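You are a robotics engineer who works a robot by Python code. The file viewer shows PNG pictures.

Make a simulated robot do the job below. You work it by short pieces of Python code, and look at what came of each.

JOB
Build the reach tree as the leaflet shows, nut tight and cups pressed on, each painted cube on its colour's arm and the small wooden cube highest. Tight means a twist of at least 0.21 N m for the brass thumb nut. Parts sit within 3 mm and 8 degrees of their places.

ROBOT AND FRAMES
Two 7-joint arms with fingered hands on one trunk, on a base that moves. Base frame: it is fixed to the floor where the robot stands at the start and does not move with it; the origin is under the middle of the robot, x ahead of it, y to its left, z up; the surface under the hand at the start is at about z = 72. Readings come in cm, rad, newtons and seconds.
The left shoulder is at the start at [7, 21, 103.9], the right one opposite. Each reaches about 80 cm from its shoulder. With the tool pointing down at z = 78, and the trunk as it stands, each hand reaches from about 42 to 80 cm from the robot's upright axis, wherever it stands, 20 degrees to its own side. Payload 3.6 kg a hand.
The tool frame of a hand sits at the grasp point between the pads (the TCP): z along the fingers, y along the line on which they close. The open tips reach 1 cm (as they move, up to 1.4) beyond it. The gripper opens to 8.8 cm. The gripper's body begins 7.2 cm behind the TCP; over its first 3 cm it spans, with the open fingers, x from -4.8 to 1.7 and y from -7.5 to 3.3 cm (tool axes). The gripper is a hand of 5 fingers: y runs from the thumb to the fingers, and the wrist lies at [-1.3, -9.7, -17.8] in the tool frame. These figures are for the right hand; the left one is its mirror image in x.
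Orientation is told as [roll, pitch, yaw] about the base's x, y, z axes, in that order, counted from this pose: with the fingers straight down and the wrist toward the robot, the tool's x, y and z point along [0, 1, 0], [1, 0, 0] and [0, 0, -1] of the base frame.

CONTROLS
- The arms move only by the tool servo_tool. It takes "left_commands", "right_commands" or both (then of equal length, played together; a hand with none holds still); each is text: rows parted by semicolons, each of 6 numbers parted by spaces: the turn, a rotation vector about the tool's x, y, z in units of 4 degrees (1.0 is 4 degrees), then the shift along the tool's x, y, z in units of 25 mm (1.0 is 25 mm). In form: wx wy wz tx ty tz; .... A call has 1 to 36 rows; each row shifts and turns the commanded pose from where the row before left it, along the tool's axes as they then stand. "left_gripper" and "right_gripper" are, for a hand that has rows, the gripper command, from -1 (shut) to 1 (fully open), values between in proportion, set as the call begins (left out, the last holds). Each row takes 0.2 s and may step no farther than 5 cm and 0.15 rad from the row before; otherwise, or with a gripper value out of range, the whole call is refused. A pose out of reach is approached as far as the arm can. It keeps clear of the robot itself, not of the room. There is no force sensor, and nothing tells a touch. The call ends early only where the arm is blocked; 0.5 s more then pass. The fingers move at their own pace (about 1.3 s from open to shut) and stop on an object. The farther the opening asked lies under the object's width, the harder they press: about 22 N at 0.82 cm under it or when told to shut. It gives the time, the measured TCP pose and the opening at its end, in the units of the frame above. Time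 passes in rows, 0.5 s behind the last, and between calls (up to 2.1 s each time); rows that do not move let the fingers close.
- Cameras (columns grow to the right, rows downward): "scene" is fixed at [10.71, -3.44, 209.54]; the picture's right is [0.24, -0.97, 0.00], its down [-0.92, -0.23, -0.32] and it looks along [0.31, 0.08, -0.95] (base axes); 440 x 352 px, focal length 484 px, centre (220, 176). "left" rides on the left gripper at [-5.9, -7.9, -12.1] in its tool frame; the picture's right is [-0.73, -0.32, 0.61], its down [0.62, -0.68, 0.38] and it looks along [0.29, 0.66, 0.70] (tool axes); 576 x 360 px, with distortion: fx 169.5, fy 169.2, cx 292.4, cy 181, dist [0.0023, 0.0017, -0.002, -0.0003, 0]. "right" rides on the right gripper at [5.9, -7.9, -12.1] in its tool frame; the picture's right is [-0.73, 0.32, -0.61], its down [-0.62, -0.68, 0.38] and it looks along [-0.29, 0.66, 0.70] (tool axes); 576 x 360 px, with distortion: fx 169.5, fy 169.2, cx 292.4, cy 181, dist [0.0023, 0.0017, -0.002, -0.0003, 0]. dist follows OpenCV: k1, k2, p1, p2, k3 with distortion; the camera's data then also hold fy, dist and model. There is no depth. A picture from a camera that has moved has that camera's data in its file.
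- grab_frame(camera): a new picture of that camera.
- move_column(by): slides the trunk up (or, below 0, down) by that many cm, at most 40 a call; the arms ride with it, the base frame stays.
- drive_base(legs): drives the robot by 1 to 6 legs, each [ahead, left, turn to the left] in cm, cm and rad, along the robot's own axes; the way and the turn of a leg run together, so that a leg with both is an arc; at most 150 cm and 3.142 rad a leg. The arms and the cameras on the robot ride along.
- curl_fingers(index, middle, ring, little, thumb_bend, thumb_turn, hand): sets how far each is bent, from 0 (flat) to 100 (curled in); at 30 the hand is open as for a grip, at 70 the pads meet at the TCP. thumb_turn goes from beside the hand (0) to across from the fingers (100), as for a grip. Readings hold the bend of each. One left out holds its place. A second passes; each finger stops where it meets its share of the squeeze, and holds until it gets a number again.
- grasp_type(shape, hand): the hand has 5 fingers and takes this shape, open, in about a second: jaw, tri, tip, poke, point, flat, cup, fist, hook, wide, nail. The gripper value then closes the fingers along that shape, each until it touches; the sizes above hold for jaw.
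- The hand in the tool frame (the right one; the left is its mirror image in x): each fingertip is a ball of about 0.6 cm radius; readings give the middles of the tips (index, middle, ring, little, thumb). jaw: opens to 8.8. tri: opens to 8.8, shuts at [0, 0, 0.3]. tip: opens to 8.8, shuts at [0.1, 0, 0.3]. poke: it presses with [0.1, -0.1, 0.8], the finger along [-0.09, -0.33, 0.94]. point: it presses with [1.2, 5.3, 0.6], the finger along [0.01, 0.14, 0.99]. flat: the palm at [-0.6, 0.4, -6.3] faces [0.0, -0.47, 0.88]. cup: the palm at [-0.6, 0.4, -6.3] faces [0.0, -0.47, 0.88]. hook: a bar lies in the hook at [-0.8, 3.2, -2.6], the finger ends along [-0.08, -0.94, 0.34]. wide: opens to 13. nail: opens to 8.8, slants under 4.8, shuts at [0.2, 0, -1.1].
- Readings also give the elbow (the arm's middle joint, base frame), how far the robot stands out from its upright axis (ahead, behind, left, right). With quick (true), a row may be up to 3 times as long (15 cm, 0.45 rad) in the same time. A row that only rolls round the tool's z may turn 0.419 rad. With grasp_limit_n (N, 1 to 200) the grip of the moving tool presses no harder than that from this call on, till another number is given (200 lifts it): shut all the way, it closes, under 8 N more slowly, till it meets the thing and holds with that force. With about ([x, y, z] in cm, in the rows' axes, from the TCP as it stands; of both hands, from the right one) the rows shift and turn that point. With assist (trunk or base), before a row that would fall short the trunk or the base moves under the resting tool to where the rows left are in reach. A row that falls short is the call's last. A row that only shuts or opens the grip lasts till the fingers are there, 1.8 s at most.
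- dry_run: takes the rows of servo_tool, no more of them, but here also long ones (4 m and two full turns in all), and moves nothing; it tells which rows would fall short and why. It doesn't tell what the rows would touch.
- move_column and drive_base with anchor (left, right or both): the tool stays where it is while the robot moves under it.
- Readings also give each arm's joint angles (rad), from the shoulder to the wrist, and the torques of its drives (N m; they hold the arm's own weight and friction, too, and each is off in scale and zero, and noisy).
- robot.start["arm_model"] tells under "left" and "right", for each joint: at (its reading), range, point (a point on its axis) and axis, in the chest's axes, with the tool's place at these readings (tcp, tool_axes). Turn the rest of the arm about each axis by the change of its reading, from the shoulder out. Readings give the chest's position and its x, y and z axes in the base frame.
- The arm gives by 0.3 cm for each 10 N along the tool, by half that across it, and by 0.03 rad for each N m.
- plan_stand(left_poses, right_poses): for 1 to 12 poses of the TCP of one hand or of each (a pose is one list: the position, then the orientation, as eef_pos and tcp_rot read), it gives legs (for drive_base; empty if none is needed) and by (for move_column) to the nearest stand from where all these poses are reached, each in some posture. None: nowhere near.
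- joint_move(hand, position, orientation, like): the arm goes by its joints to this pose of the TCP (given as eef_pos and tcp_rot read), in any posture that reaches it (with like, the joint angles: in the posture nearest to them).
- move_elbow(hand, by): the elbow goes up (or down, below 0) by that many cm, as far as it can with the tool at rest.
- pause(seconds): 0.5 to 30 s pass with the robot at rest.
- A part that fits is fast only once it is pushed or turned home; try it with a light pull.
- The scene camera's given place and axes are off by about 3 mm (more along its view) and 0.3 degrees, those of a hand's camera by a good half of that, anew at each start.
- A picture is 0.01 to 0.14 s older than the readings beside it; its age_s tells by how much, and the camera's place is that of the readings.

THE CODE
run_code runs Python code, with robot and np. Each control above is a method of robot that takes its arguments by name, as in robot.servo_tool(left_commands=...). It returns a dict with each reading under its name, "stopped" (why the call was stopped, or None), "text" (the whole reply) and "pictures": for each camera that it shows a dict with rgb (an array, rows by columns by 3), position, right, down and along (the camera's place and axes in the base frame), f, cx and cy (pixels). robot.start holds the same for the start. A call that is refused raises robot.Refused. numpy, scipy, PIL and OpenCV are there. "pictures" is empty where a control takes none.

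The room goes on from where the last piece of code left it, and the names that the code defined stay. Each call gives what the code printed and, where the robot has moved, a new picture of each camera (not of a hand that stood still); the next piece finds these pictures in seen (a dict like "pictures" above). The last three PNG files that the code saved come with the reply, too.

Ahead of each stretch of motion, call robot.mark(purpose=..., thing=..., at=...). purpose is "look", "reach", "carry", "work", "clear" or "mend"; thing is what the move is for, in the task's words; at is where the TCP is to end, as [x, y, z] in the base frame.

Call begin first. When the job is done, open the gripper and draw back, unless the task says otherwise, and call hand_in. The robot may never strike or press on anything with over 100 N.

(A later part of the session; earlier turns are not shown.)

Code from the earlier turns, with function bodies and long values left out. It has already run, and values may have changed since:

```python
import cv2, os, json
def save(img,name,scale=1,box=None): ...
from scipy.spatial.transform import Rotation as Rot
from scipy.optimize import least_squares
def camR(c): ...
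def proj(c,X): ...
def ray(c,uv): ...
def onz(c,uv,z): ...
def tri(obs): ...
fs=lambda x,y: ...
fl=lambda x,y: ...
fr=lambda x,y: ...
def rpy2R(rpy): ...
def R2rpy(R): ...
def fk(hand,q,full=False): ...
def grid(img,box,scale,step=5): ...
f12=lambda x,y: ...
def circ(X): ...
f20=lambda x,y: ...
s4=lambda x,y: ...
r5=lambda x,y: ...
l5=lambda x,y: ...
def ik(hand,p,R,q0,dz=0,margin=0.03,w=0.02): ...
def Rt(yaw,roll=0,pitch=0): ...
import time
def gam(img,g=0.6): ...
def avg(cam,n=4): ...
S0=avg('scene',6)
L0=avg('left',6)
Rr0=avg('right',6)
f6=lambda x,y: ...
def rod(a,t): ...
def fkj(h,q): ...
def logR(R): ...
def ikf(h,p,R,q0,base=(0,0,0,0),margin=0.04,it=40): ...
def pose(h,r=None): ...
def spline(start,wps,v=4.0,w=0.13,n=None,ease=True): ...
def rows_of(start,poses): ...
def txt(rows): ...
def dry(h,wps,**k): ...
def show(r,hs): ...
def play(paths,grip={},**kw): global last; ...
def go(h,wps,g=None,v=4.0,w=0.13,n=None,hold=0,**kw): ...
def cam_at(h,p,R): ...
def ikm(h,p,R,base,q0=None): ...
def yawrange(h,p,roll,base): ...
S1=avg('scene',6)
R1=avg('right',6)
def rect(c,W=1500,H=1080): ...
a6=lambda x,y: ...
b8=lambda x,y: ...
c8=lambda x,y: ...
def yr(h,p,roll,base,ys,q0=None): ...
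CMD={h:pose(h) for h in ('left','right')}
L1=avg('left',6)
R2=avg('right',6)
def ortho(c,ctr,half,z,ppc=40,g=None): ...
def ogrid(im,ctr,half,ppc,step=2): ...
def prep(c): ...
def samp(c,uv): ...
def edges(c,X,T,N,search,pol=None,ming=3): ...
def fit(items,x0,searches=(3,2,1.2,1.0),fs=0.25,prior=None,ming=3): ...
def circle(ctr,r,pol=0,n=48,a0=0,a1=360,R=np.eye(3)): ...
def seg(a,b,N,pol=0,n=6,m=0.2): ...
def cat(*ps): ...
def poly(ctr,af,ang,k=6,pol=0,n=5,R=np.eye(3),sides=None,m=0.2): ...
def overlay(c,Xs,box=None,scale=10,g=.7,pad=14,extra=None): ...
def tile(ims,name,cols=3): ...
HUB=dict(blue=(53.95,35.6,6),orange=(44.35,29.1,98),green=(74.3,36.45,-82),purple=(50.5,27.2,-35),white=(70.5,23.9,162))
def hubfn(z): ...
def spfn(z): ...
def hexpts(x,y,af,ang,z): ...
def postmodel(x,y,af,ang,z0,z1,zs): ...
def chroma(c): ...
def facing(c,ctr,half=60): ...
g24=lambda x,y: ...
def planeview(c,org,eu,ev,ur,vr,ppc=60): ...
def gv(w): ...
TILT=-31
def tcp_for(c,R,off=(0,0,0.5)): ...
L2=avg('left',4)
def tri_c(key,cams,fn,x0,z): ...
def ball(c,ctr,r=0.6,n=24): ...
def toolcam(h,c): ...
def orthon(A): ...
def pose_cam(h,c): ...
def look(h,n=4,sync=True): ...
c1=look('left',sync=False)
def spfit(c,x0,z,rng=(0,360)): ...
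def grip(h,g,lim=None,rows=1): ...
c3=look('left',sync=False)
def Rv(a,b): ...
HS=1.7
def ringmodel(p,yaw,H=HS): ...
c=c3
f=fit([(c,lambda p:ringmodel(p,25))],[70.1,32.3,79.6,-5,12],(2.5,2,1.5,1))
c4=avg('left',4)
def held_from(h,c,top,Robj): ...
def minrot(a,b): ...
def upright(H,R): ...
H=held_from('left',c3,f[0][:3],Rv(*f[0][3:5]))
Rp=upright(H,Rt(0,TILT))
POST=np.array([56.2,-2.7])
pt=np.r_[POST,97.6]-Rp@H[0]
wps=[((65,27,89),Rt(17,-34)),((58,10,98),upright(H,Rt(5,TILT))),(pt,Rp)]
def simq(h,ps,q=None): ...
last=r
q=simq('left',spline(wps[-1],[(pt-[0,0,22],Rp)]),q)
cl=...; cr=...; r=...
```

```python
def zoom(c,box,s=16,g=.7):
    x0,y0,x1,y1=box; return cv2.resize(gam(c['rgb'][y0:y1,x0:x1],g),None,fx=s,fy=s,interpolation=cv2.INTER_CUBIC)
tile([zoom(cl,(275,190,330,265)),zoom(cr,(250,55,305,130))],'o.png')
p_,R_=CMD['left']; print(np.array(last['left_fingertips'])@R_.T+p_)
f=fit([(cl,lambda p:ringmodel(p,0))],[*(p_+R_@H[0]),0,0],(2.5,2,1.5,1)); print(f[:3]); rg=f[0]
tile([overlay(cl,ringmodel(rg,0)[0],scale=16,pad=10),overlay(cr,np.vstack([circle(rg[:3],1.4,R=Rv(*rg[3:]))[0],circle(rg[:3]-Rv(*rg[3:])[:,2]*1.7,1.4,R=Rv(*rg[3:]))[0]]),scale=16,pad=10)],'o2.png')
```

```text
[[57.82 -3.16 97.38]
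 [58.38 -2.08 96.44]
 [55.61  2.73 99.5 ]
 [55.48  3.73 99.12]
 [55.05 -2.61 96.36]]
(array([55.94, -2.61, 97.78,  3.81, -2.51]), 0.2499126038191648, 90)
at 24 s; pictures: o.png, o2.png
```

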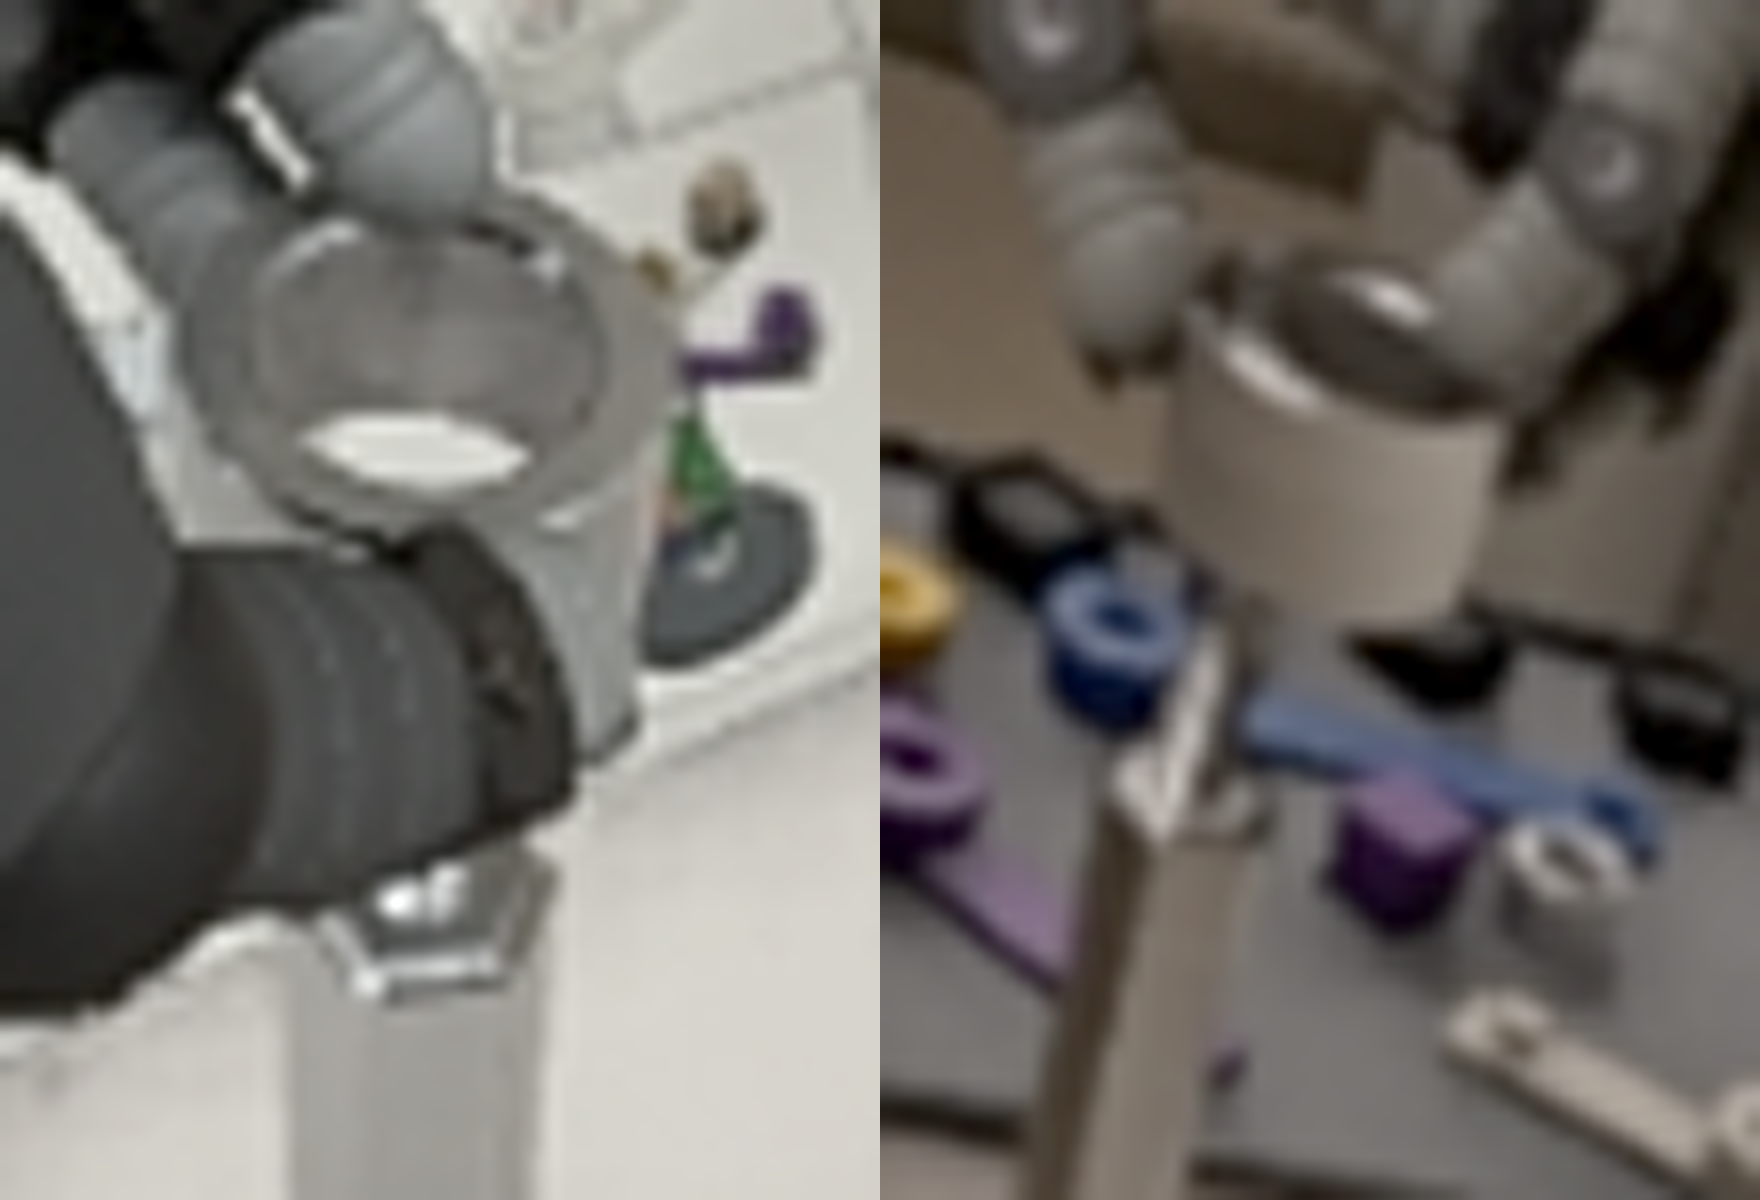

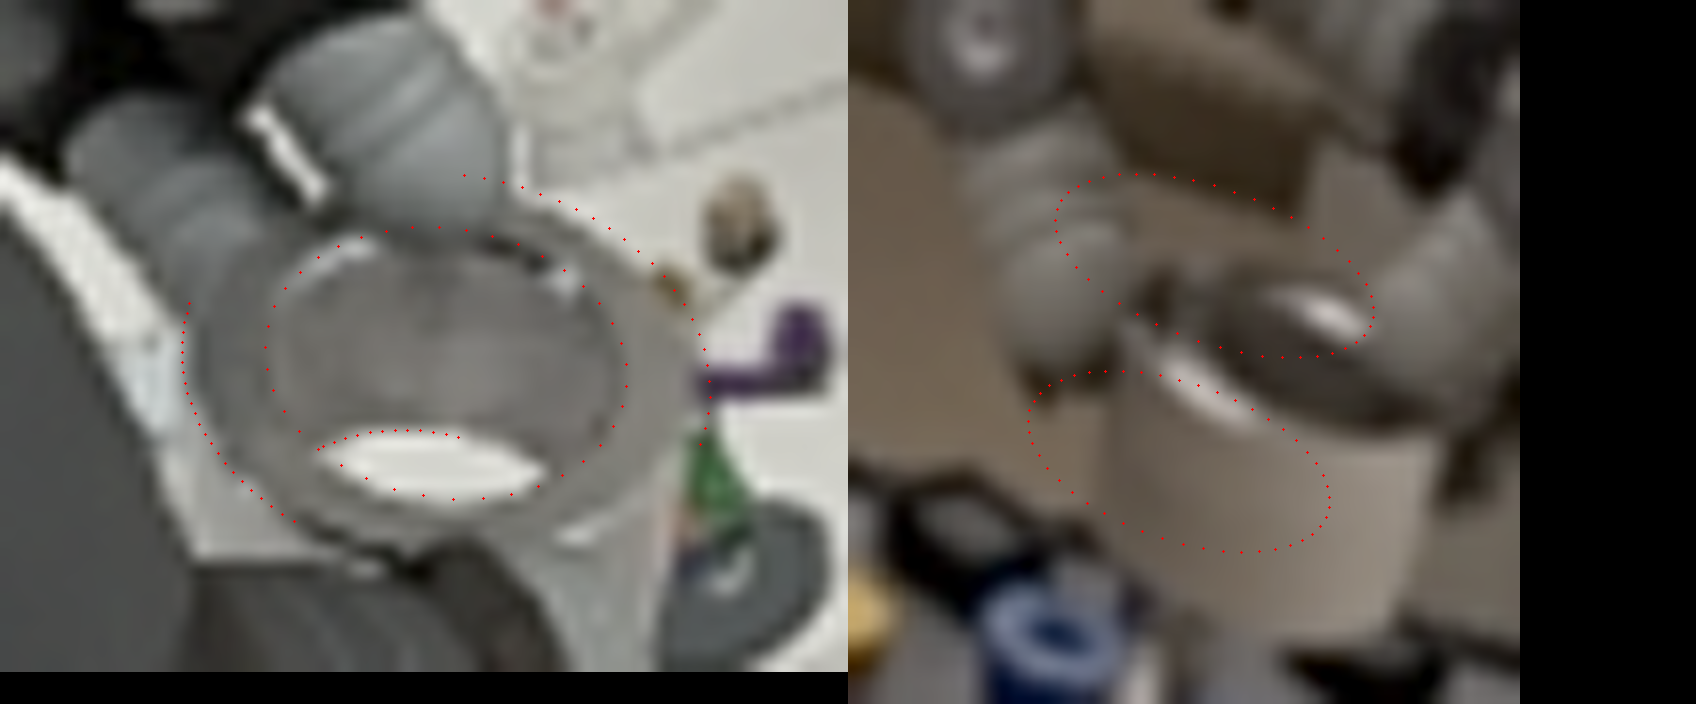

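```python
def vedges(c,x,y,af,ang,z0,z1,n=14,inner=True):
    out=[]; hp=hexpts(x,y,af,ang,0); d=c['position'][:2]-np.array([x,y]); d=d/np.linalg.norm(d); s=np.array([-d[1],d[0],0])
    lat=(hp-[x,y,0])@s; dep=(hp[:,:2]-[x,y])@d
    for i in range(6):
        sil=i in (np.argmax(lat),np.argmin(lat))
        if sil or (inner and dep[i]>0.2): out.append(seg(hp[i]+[0,0,z0],hp[i]+[0,0,z1],s*np.sign(lat[i]),0,n,0))
    return cat(*out)
def basem(c,x,y,r,zt,zb):
    a0,a1=facing(c,np.array([x,y,73]),75)
    return cat(circle((x,y,zt),r,1,24,a1+25,a1+85),circle((x,y,zt),r,1,24,a0-85,a0-25),circle((x,y,zb),r,1,40,a0,a1))
fb=fit([(cl,lambda p:basem(cl,p[0],p[1],p[2],p[3],p[3]-1.2))],[56.3,-2.7,6.5,73.5],(4,3,2,1.2,1),prior=lambda p:np.array([(p[2]-6.5)*100])); print('base left',fb[:3])
fb2=fit([(cr,lambda p:basem(cr,p[0],p[1],p[2],p[3],p[3]-1.2))],[56.2,-2.7,6.5,73.5],(4,3,2,1.2,1),prior=lambda p:np.array([(p[2]-6.5)*100])); print('base right',fb2[:3])
z16=lambda b,x,y:(b[0]+x/16-.5,b[1]+y/16-.5)
bl=(275,190);br=(250,55)
print('hex top',tri([(cl,z16(bl,428,905)),(cr,z16(br,1190-880,795))]))
print('ring top',tri([(cl,z16(bl,428,362)),(cr,z16(br,1352-880,335))]))
print('index',tri([(cl,z16(bl,405,135)),(cr,z16(br,1500-880,290))]))
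tips=np.array(last['left_fingertips'])@R_.T+p_
im1=overlay(cl,np.vstack([postmodel(56.2,-2.7,1.6,110,73.5,92.8,94.8),circle((56.2,-2.7,72.2),6.5)[0]]),scale=8,pad=4,box=(255,225,345,360))
im2=overlay(cr,np.vstack([postmodel(56.2,-2.7,1.6,110,73.5,92.8,94.8)]+[ball(cr,tips[i])[0] for i in (0,1,4)]),scale=14,box=(250,55,305,130))
tile([im1,im2],'o.png')
```

```text
base left (array([56.1 , -2.76,  6.5 , 73.71]), 0.07099562418055072, 71)
base right (array([56.22, -3.18,  6.5 , 74.24]), 0.0920463554645048, 88)
hex top (array([56.09, -2.66, 92.63]), [array([-1. , -1.7]), array([-1.2,  0.3])])
ring top (array([56.54, -2.73, 97.23]), [array([-1. , -2.1]), array([-1.3,  0.6])])
index (array([57.62, -2.95, 98.03]), [array([-1.2, -2.7]), array([-1.7,  1. ])])
at 24 s; pictures: o.png
```

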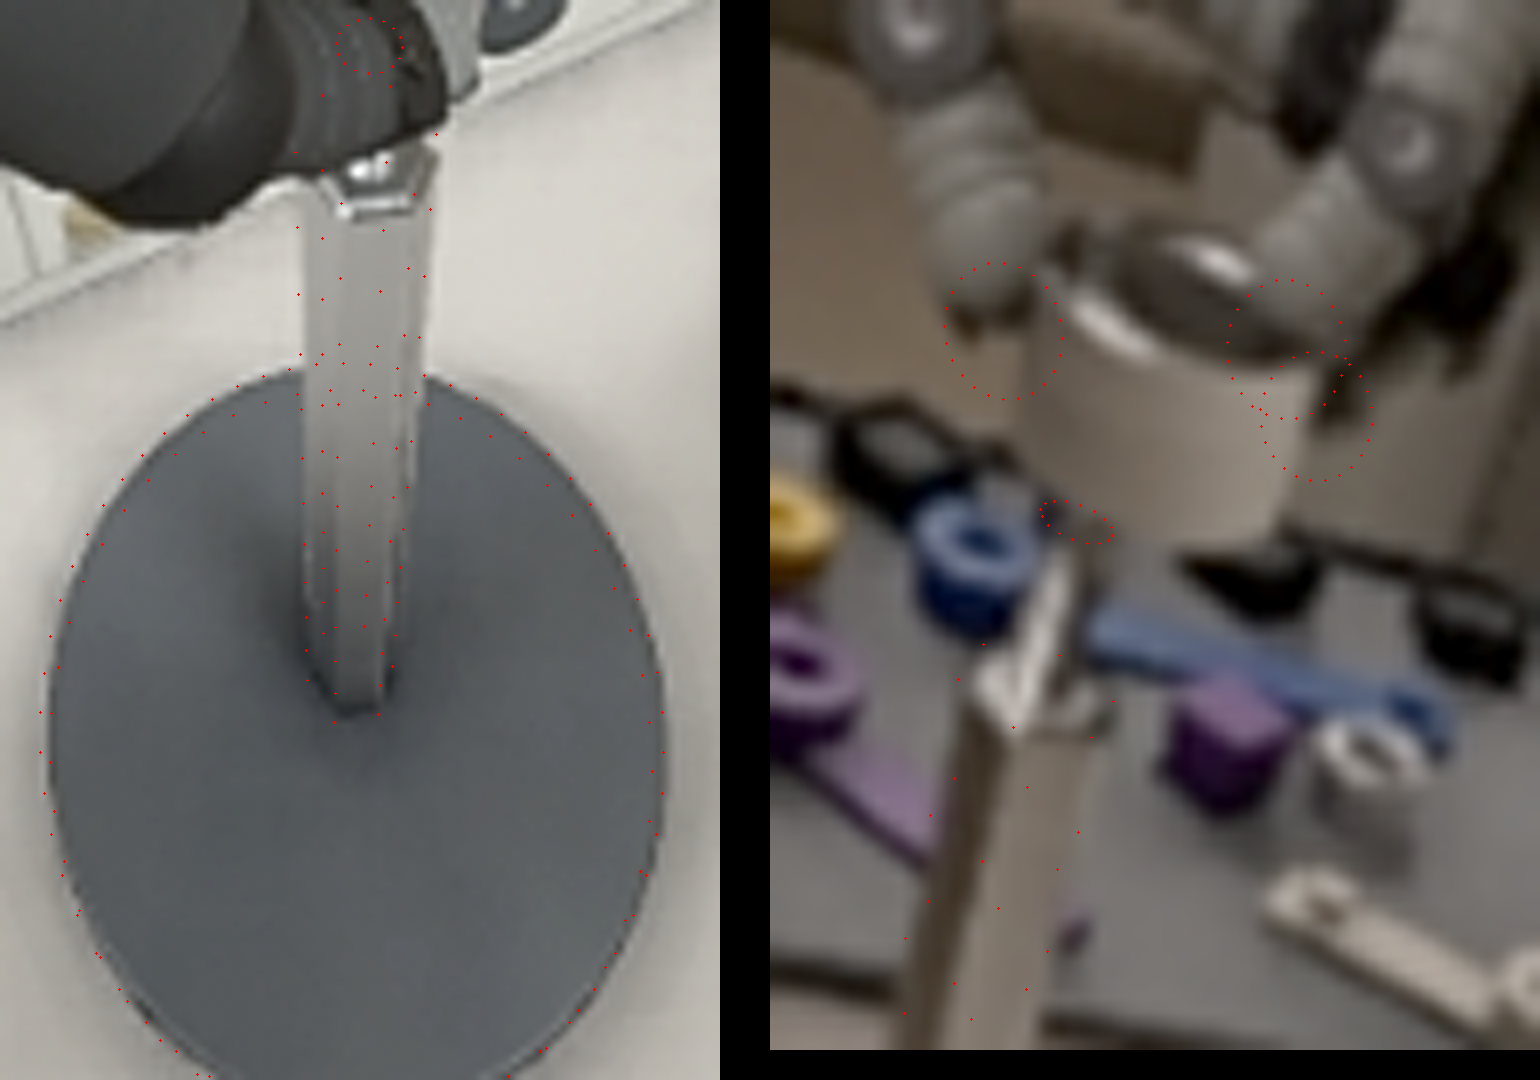

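```python
VW={'scene0':('scene',S0),'scene1':('scene',S1),'left0':('left',L0),'left1':('left',L1),'left2':('left',L2),'left3':('left',c1),'left4':('left',c3),'left5':('left',cl),'right0':('right',Rr0),'right1':('right',R1),'right2':('right',R2),'right3':('right',cr)}
G0=dict(hz=74.6,hr=1.7,haf=1.67,hb=72.8,bx=56.2,by=-2.7,br=6.5,bt=73.6,bb=72.2,paf=1.6,pang=110,pz=92.7,sz=94.7)
for k,(x,y,a) in HUB.items(): G0[k+'x']=x;G0[k+'y']=y;G0[k+'a']=a
ITEMS=[]
def add(vn,fn,keys,x0=None,searches=(3,2,1.2,1),wt=1):
    c=VW[vn][1]
    def f(x):
        g=dict(G0); g.update(zip(keys,x)); return fn(g)
    r=fit([(c,f)],x0 if x0 is not None else [G0[k] for k in keys],searches)
    e,n,ok,w=r[3][0]; rs=np.sum((proj(c,f(r[0])[0])-e)*n,1); ok=ok&(abs(rs)<0.6)
    ITEMS.append((vn,fn,e,n,ok,w*wt)); print(vn,keys,r[0],round(r[1],2),ok.sum())
def hubg(k): return lambda g:cat(circle((g[k+'x'],g[k+'y'],g['hz']),g['hr'],0,32),poly((g[k+'x'],g[k+'y'],g['hz']),g['haf'],g[k+'a'],pol=1,n=3))
for vn,ks in dict(scene0=HUB,left0=['blue','orange','purple','white'],left1=HUB,left2=['white'],left3=['white'],left4=['white'],right0=['white','green'],right1=['blue','purple','orange'],right2=['blue','purple','orange'],right3=['purple','orange']).items():
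    for k in ks: add(vn,hubg(k),[k+'x',k+'y'])
for vn in ('scene1','right0','right1','right2','right3','left5','left0'):
    c=VW[vn][1]
    add(vn,(lambda c:lambda g:basem(c,g['bx'],g['by'],g['br'],g['bt'],g['bb']))(c),['bx','by','br'],searches=(5,3,2,1.2,1))
for vn in ('right1','right2','right3','left5'):
    c=VW[vn][1]; X0=vedges(c,56.2,-2.7,1.6,110,75,91.5)
    add(vn,(lambda c:lambda g:vedges(c,g['bx'],g['by'],g['paf'],g['pang'],75,91.5,inner=False))(c),['bx','by'],searches=(2,1.5,1.2,1))
```

```text
scene0 ['bluex', 'bluey'] [54.15 36.  ] 0.11 44
scene0 ['orangex', 'orangey'] [44.45 29.37] 0.1 48
scene0 ['greenx', 'greeny'] [74.59 36.85] 0.14 42
scene0 ['purplex', 'purpley'] [50.63 27.48] 0.13 46
scene0 ['whitex', 'whitey'] [70.76 24.09] 0.1 50
left0 ['bluex', 'bluey'] [54.1  35.58] 0.11 47
left0 ['orangex', 'orangey'] [44.41 28.91] 0.09 50
left0 ['purplex', 'purpley'] [50.62 27.02] 0.09 50
left0 ['whitex', 'whitey'] [70.78 23.66] 0.07 48
left1 ['bluex', 'bluey'] [54.02 35.63] 0.14 49
left1 ['orangex', 'orangey'] [44.36 29.02] 0.18 46
left1 ['greenx', 'greeny'] [74.45 36.43] 0.08 48
left1 ['purplex', 'purpley'] [50.55 27.13] 0.14 47
left1 ['whitex', 'whitey'] [70.65 23.72] 0.07 49
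left2 ['whitex', 'whitey'] [70.79 23.71] 0.16 48
left3 ['whitex', 'whitey'] [70.81 23.69] 0.15 45
left4 ['whitex', 'whitey'] [70.76 23.57] 0.17 44
right0 ['whitex', 'whitey'] [70.79 24.19] 0.12 50
right0 ['greenx', 'greeny'] [74.67 37.02] 0.17 47
right1 ['bluex', 'bluey'] [54.07 36.22] 0.11 33
right1 ['purplex', 'purpley'] [50.58 27.5 ] 0.21 46
right1 ['orangex', 'orangey'] [44.35 29.4 ] 0.15 42
right2 ['bluex', 'bluey'] [53.91 36.29] 0.22 41
right2 ['purplex', 'purpley'] [50.35 27.57] 0.21 44
right2 ['orangex', 'orangey'] [44.1 29.5] 0.11 43
right3 ['purplex', 'purpley'] [50.51 27.52] 0.18 44
right3 ['orangex', 'orangey'] [44.29 29.47] 0.09 43
scene1 ['bx', 'by', 'br'] [56.37 -2.57  6.48] 0.07 88
right0 ['bx', 'by', 'br'] [56.21 -2.66  6.58] 0.11 85
right1 ['bx', 'by', 'br'] [56.23 -2.65  6.59] 0.06 88
right2 ['bx', 'by', 'br'] [56.1  -2.65  6.61] 0.09 88
right3 ['bx', 'by', 'br'] [56.22 -2.63  6.59] 0.07 88
left5 ['bx', 'by', 'br'] [56.14 -2.77  6.52] 0.08 66
left0 ['bx', 'by', 'br'] [56.44 -3.36  6.56] 0.07 59
right1 ['bx', 'by'] [56.27 -2.85] 0.12 25
right2 ['bx', 'by'] [56.14 -2.88] 0.17 20
right3 ['bx', 'by'] [56.24 -2.87] 0.12 24
left5 ['bx', 'by'] [56.04 -2.7 ] 0.24 21
at 24 s; pictures: none, as the robot has not moved
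```

```python
PTS=[('right0','tip',f20(755,255)),('right2','tip',g24(655,312)),('right0','hex',f20(630,335)),('right2','hex',g24(578,590)),('left5','hex',z16(bl,428,905)),('right3','hex',z16(br,1190-880,795))]
gk=list(G0); vk=[v for v in VW if VW[v][0]!='scene']
def adjust(c,d):
    M=camR(c); o={k:v for k,v in c.items()}; M2=Rot.from_rotvec(np.radians(d[3:])).as_matrix()@orthon(M)
    o.update(position=np.array(c['position'])+d[:3]@M,right=M2[0],down=M2[1],along=M2[2]); return o
def unpack(x):
    g=dict(zip(gk,x)); i=len(gk); m={h:x[i+6*j:i+6*j+6] for j,h in enumerate(('left','right','scene'))}; i+=18
    nv={v:x[i+6*j:i+6*j+6] for j,v in enumerate(vk)}; return g,m,nv
def bares(x):
    g,m,nv=unpack(x); cams={v:adjust(c,m[h]+(nv[v] if v in nv else 0)) for v,(h,c) in VW.items()}
    r=[(np.sum((proj(cams[vn],fn(g)[0])-e)*n,1)*w)[ok]/0.5 for vn,fn,e,n,ok,w in ITEMS]
    r+=[(proj(cams[vn],[g['bx'],g['by'],g['sz' if k=='tip' else 'pz']])[0]-uv)/0.4 for vn,k,uv in PTS]
    for h in m: r.append(m[h]/(np.array([.18,.18,.4,.2,.2,.2])*(1.7 if h=='scene' else 1)))
    for v in nv: r.append(nv[v]/np.array([.08,.08,.08,.08,.08,.08]))
    r.append([(g['pang']-110)/3,(g['hb']-72.8)])
    return np.concatenate(r)
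x0=np.r_[[G0[k] for k in gk],np.zeros(18+6*len(vk))]
t=time.time(); sol=least_squares(bares,x0,max_nfev=8); print(time.time()-t,sol.cost,len(sol.fun))
g,m,nv=unpack(sol.x); sd=np.sqrt(np.diag(np.linalg.inv(sol.jac.T@sol.jac))); gs,ms,_=unpack(sd)
print({k:(round(g[k],2),round(gs[k],2)) for k in g}); 
for h in m: print(h,m[h],ms[h])
for v in nv: print(v,nv[v])
```

```text
18.177294731140137 140.73756885932312 1978
{'hz': (np.float64(74.43), np.float64(0.14)), 'hr': (np.float64(1.69), np.float64(0.01)), 'haf': (np.float64(1.67), np.float64(0.01)), 'hb': (np.float64(72.8), np.float64(1.0)), 'bx': (np.float64(56.4), np.float64(0.07)), 'by': (np.float64(-2.8), np.float64(0.07)), 'br': (np.float64(6.49), np.float64(0.02)), 'bt': (np.float64(73.7), np.float64(0.13)), 'bb': (np.float64(72.33), np.float64(0.13)), 'paf': (np.float64(1.62), np.float64(0.03)), 'pang': (np.float64(111.43), np.float64(2.74)), 'pz': (np.float64(92.47), np.float64(0.12)), 'sz': (np.float64(94.46), np.float64(0.13)), 'bluex': (np.float64(54.29), np.float64(0.09)), 'bluey': (np.float64(35.75), np.float64(0.09)), 'bluea': (np.float64(5.26), np.float64(3.46)), 'orangex': (np.float64(44.61), np.float64(0.08)), 'orangey': (np.float64(29.11), np.float64(0.08)), 'orangea': (np.float64(97.96), np.float64(2.54)), 'greenx': (np.float64(74.74), np.float64(0.1)), 'greeny': (np.float64(36.53), np.float64(0.09)), 'greena': (np.float64(-80.97), np.float64(4.25)), 'purplex': (np.float64(50.8), np.float64(0.08)), 'purpley': (np.float64(27.22), np.float64(0.08)), 'purplea': (np.float64(-35.86), np.float64(2.74)), 'whitex': (np.float64(70.91), np.float64(0.09)), 'whitey': (np.float64(23.82), np.float64(0.08)), 'whitea': (np.float64(161.95), np.float64(1.6))}
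left [-0.05 -0.07  0.31  0.1   0.01 -0.11] [0.08 0.09 0.11 0.09 0.1  0.08]
right [-0.04  0.01  0.57  0.08 -0.09  0.04] [0.09 0.1  0.11 0.08 0.07 0.08]
scene [-0.02  0.01  0.26 -0.01 -0.11 -0.05] [0.27 0.26 0.22 0.11 0.11 0.08]
left0 [-0.01  0.04  0.01 -0.03  0.01 -0.04]
left1 [-0.01 -0.06 -0.03 -0.02  0.01  0.03]
left2 [ 0.04  0.05 -0.    0.01 -0.01 -0.01]
left3 [-0.    0.06 -0.05  0.01 -0.   -0.01]
left4 [-0.06  0.04  0.05  0.01  0.03 -0.01]
left5 [ 0.04 -0.14  0.03  0.03 -0.03  0.03]
right0 [-0.02 -0.01 -0.02 -0.02  0.04  0.04]
right1 [-0.01 -0.01 -0.03 -0.    0.01  0.01]
right2 [ 0.04  0.01  0.09  0.03 -0.06 -0.04]
right3 [-0.01  0.01 -0.01  0.   -0.01  0.  ]
at 24 s; pictures: none, as the robot has not moved
```

```python
MC={h:m[h].copy() for h in m}; G=dict(g)
def cal(h,c):
    o=adjust(c,MC[h]); o['raw']=c; return o
def look(h,n=4,sync=True):
    c=avg(h,n)
    if h=='scene': return cal(h,c)
    pc=pose_cam(h,c)
    print(h,'cam-pose',pc[0],np.degrees(R2rpy(pc[1])).round(1),'vs cmd',(pc[0]-CMD[h][0]).round(2))
    if sync: CMD[h]=pc
    o=cal(h,c); o['tcp']=pc; return o
cl=look('left'); cr=look('right')
tips=np.array(last['left_fingertips'])@cl['tcp'][1].T+cl['tcp'][0]
print('hex top',tri([(cl,z16(bl,428,905)),(cr,z16(br,1190-880,795))]))
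print('ring top',tri([(cl,z16(bl,428,362)),(cr,z16(br,1352-880,335))]))
print('index',tri([(cl,z16(bl,405,135)),(cr,z16(br,1500-880,290))]),tips[0])
def cylsil(c,top,Rr_,r,H,n=8,m=0.15):
    ax=Rr_[:,2]; d=c['position']-top; s=np.cross(ax,d); s/=np.linalg.norm(s)
    return cat(*[seg(top+sg*r*s,top+sg*r*s-ax*H,sg*s,0,n,m) for sg in (1,-1)])
def ringR(c,p,r,H):
    Rr_=Rv(p[3],p[4]); top=np.array(p[:3]); a0,a1=facing(c,top,50)
    return cat(cylsil(c,top,Rr_,r,H,m=.3),circle(top,r,0,12,a0,a1,Rr_),circle(top-Rr_[:,2]*H,r,0,12,a0+20,a1,Rr_))
f=fit([(cl,lambda p:ringmodel(p,0,p[5])),(cr,lambda p:ringR(cr,p,p[6],p[5]))],[56.6,-2.75,97.0,2,2,1.8,1.45],(2.5,2,1.5,1)); print(f[:3]); rg=f[0]
tile([overlay(cl,np.vstack([ringmodel(rg,0,rg[5])[0],postmodel(G['bx'],G['by'],1.6,111,73.7,92.47,94.46)]),scale=14,box=(275,190,330,265)),overlay(cr,np.vstack([ringR(cr,rg,rg[6],rg[5])[0],postmodel(G['bx'],G['by'],1.6,111,73.7,92.47,94.46)]),extra=np.vstack([ball(cr,tips[i])[0] for i in (0,1,4)]),scale=14,box=(250,55,305,130))],'o2.png')
```

```text
left cam-pose [56.52 -2.54 96.88] [-42.6  -9.3   1.1] vs cmd [0. 0. 0.]
right cam-pose [ 59.9  -22.15  94.18] [19.9  0.  72. ] vs cmd [0. 0. 0.]
hex top (array([56.31, -2.71, 92.4 ]), [array([-0.5, -0.9]), array([-0.6,  0.2])])
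ring top (array([56.76, -2.79, 96.98]), [array([-0.5, -0.9]), array([-0.6,  0.3])])
index (array([57.82, -3.01, 97.78]), [array([-0.6, -1.4]), array([-0.9,  0.5])]) [57.82 -3.16 97.38]
(array([56.3 , -2.64, 97.53,  7.23, -3.32,  2.25,  1.99]), 0.22362364145007146, 112)
at 24 s; pictures: o2.png
```

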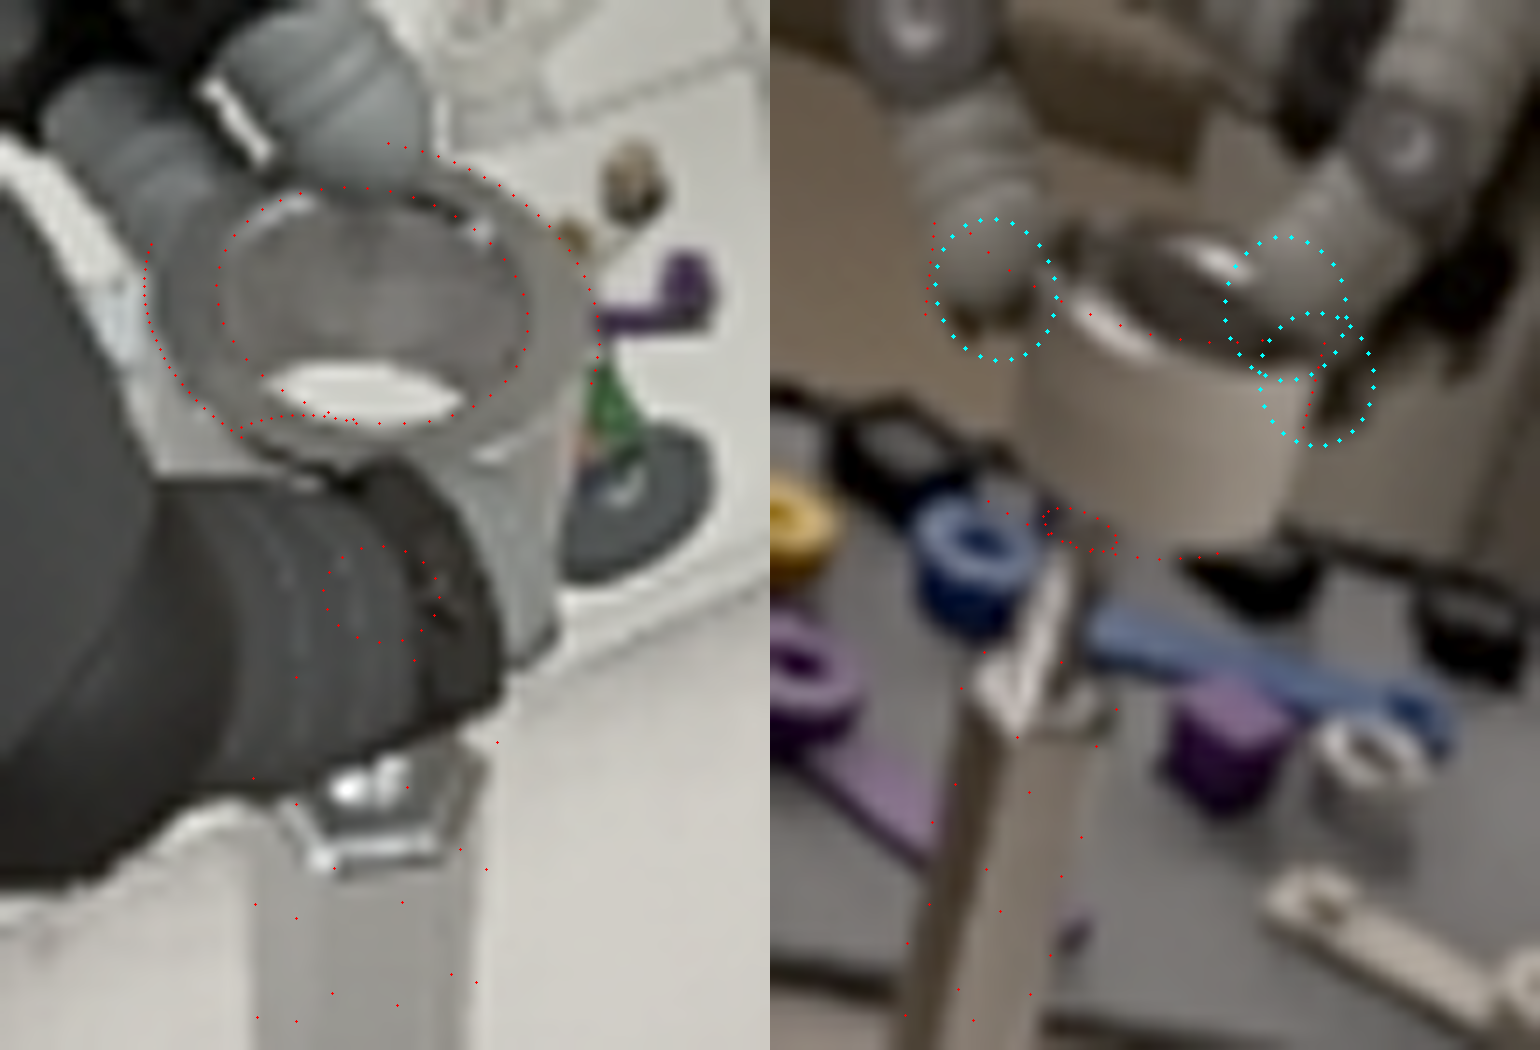

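```python
p,R=CMD['left']
r=go('left',[(p+[-0.45,0.04,-0.4],R),(p+[-0.45,0.04,-2.3],R)],v=0.7)
print(r['left_fingertips'])
cl=look('left'); cr=look('right')
bl=(275,190);br=(250,60)
tile([zoom(cl,(275,190,330,265)),zoom(cr,(250,60,305,135))],'o.png')
```

```text
left pos [56.17 -2.66 94.68] rpy [-42.6  -9.3   1.1] err [ 0.1  -0.16  0.1 ] [-0. -0. -0.] open 2.06 q [ 1.03  0.72 -1.41  2.28  0.24 -1.03  1.95]
t 25.3 stopped None chest [11.22, -0.03, 116.0]
[[-0.67, 1.35, 0.22], [0.78, 1.67, 0.27], [2.06, -0.37, -5.58], [3.04, -0.54, -5.99], [-0.11, -1.58, 0.34]]
left cam-pose [56.01 -2.59 94.72] [-42.6  -9.3   1.1] vs cmd [-0.06 -0.09  0.14]
right cam-pose [ 59.9  -22.14  94.18] [19.9  0.  72. ] vs cmd [-0.    0.01 -0.  ]
at 25 s; pictures: scene, left, o.png
```

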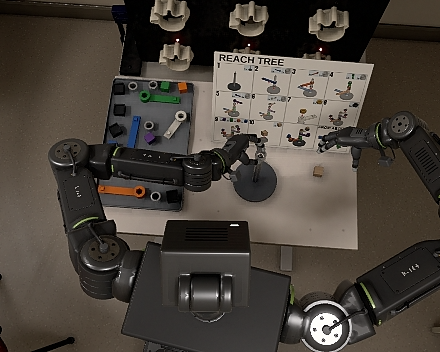

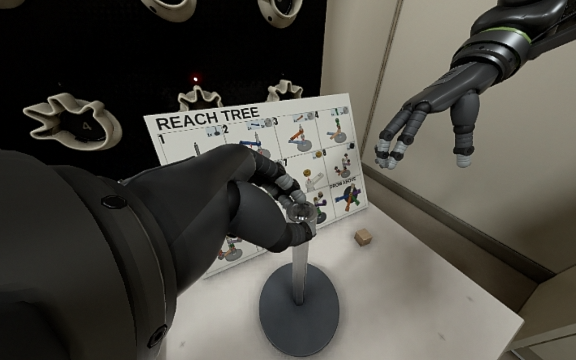

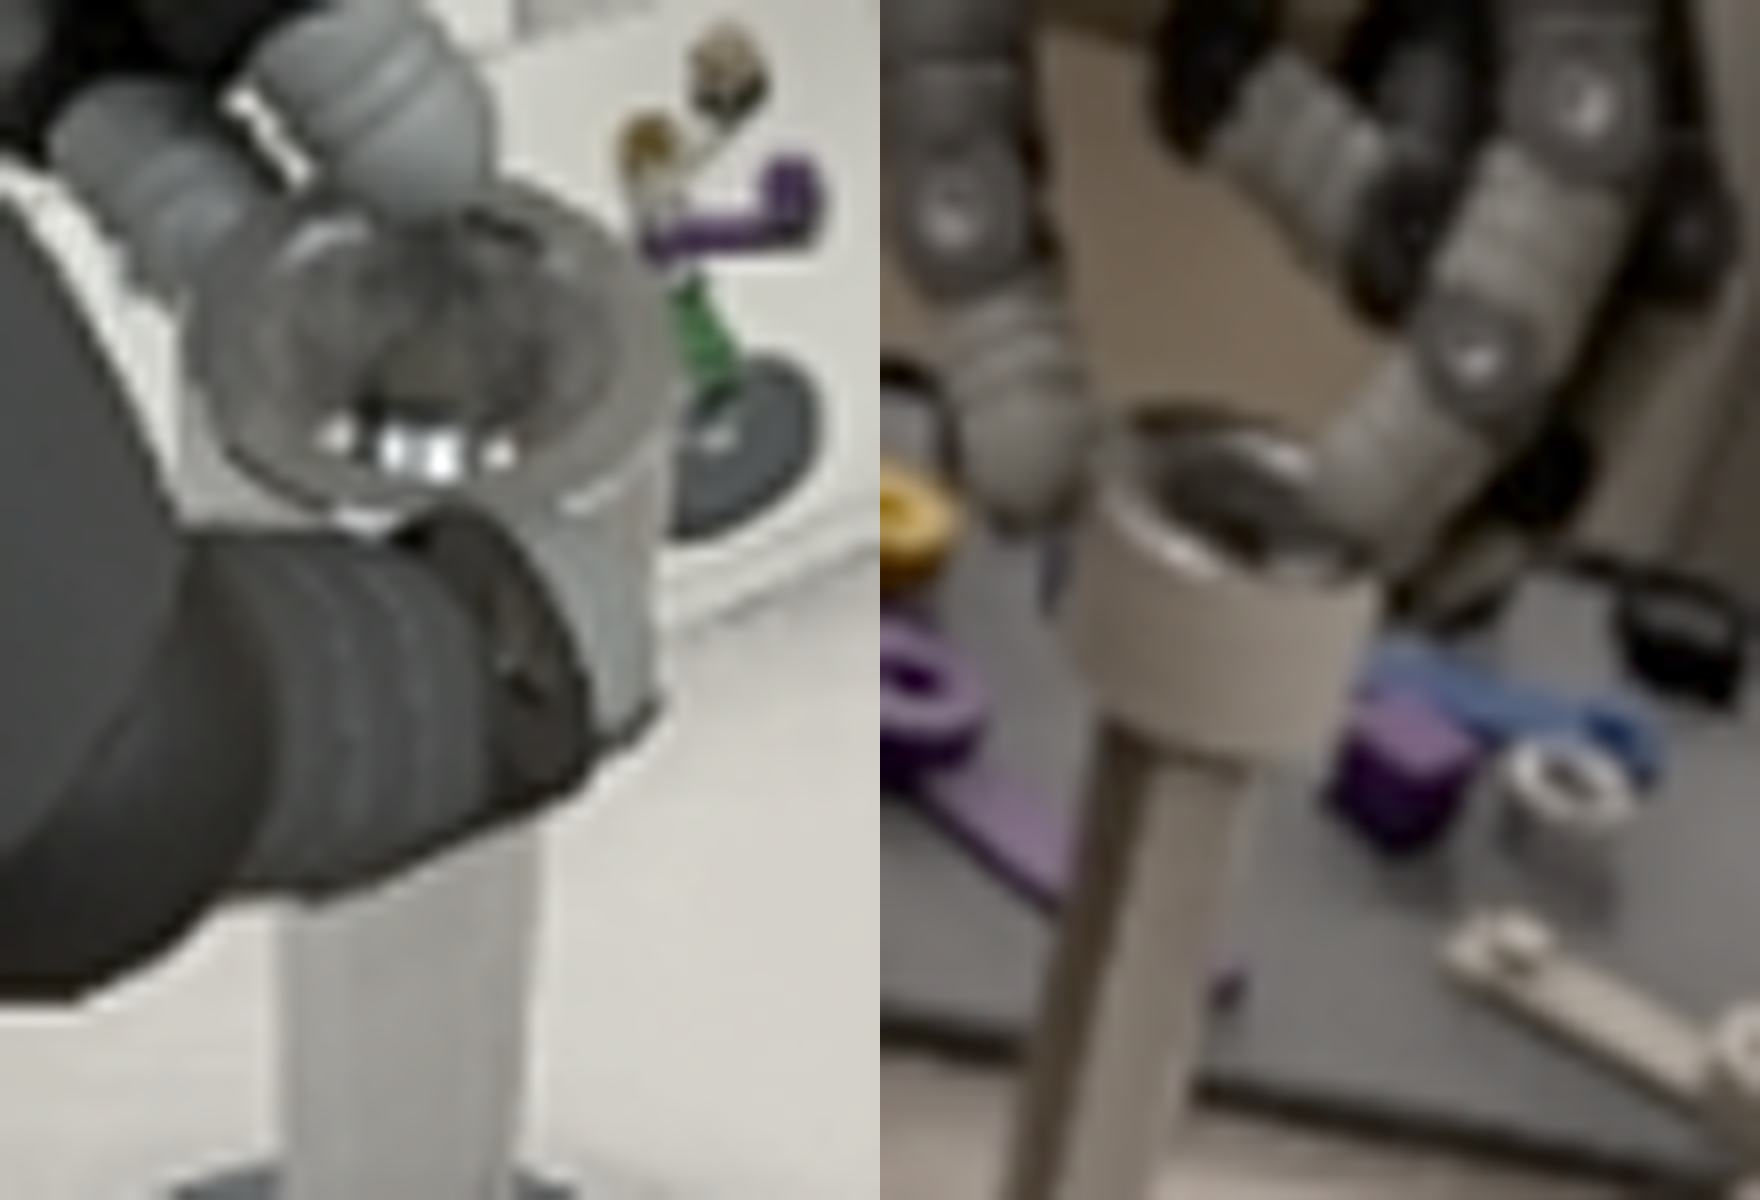

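```python
p,R=CMD['left']
r=go('left',[(p+[-0.09,0.04,-0.1],R),(p+[-0.09,0.04,-1.7],R)],v=0.45)
print(r['left_fingertips'])
cl=look('left'); cr=look('right')
tile([zoom(cl,(275,190,330,265)),zoom(cr,(245,70,300,145))],'o.png')
```

```text
left pos [55.97 -2.6  92.97] rpy [-42.6  -9.3   1.1] err [ 0.05 -0.05 -0.05] [ 0. -0.  0.] open 1.96 q [ 0.99  0.72 -1.42  2.26  0.19 -1.    1.95]
t 26.7 stopped None chest [11.24, -0.05, 116.0]
[[-0.67, 1.35, 0.22], [0.81, 1.83, 0.21], [2.06, -0.37, -5.58], [3.04, -0.54, -5.99], [0.03, -1.61, 0.29]]
left cam-pose [56.09 -2.36 93.02] [-42.6  -9.3   1.1] vs cmd [0.17 0.19 0.01]
right cam-pose [ 59.91 -22.15  94.17] [19.9  0.  72. ] vs cmd [ 0.01 -0.01 -0.01]
at 27 s; pictures: scene, left, o.png
```

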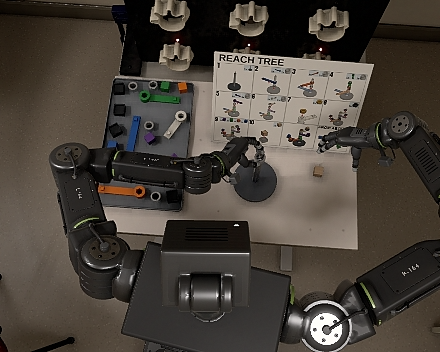

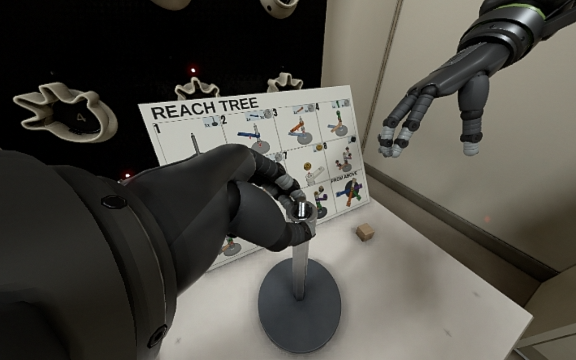

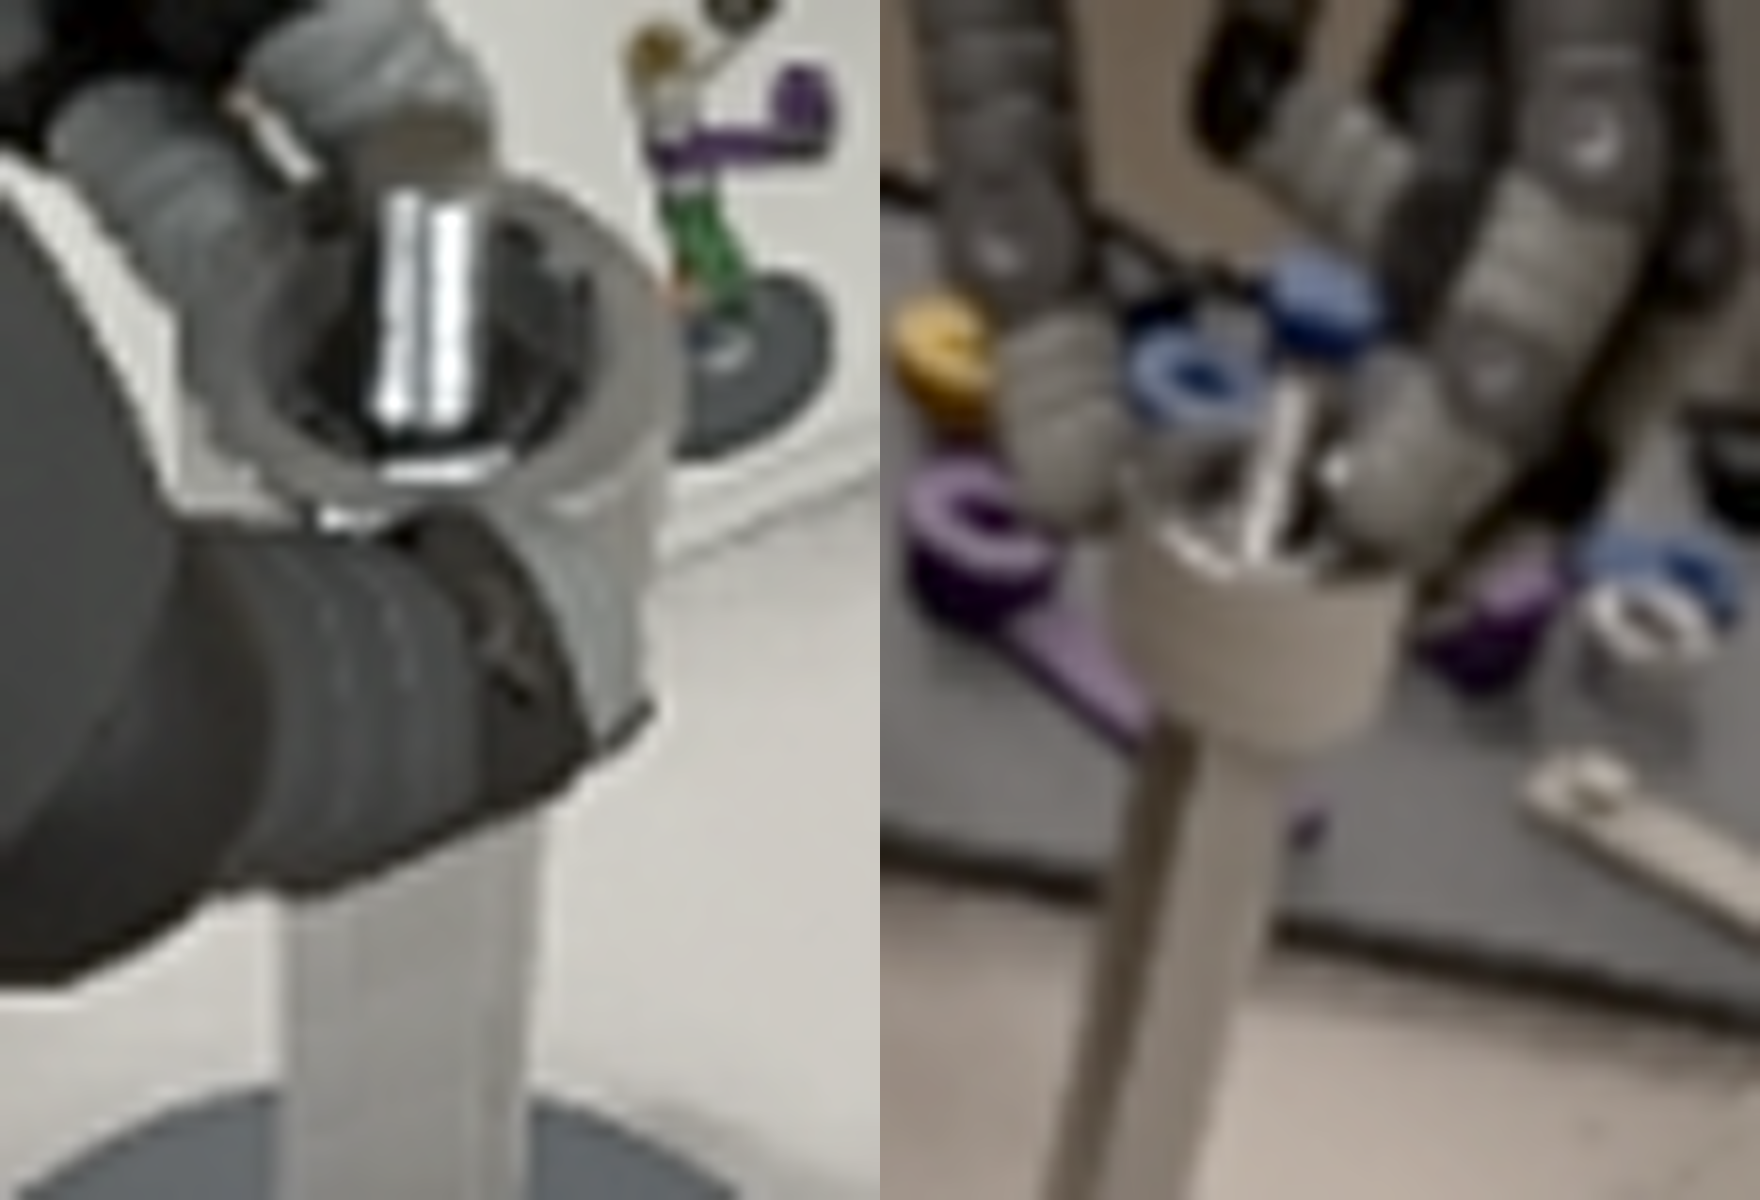

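```python
CMD['left']=(CMD['left'][0]-[0.13,0.12,0.08],CMD['left'][1])
CMD['right']=(np.array([59.87,-22.13,94.2]),CMD['right'][1])
LOG={'left':[],'right':[]}
def look(h,n=4,blend=0.25):
    c=avg(h,n)
    if h=='scene': return cal(h,c)
    pc=pose_cam(h,c); d=pc[0]-CMD[h][0]; dr=logR(pc[1]@CMD[h][1].T); LOG[h].append(np.r_[d,np.degrees(dr)])
    print(h,'cam-pose vs cmd',d.round(2),np.degrees(dr).round(2))
    b=blend if np.linalg.norm(d)<0.35 else 1.0
    tcp=(CMD[h][0]+b*d,Rot.from_rotvec(max(b,.5)*dr).as_matrix()@CMD[h][1])
    k=cam_at(h,*tcp); k['rgb']=c['rgb']; o=adjust(k,MC[h]); o['tcp']=tcp; o['raw']=c; return o
robot.mark(purpose='clear',thing='first spacer',at=list(CMD['left'][0]))
r=grip('left',gv(4.6),rows=2)
cl=look('left'); cr=look('right')
tile([zoom(cl,(260,190,340,350),6),zoom(cr,(215,70,305,205),7)],'o.png')
```

```text
left pos [55.95 -2.57 92.96] rpy [-42.6  -9.3   1.1] err [-0.01 -0.09  0.02] [0.1 0.  0. ] open 4.61 q [ 0.99  0.72 -1.42  2.26  0.19 -1.    1.95]
t 28.4 stopped None chest [11.22, -0.03, 116.0]
  tips [[-0.64, 2.86, 0.27], [0.8, 2.87, 0.26], [2.15, -0.57, -4.76], [3.14, -0.57, -5.31], [-0.04, -2.96, 0.31]]
left cam-pose vs cmd [0.11 0.15 0.06] [0.02 0.02 0.02]
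right cam-pose vs cmd [ 0.03 -0.01 -0.02] [-0.  0.  0.]
at 28 s; pictures: scene, left, o.png
```

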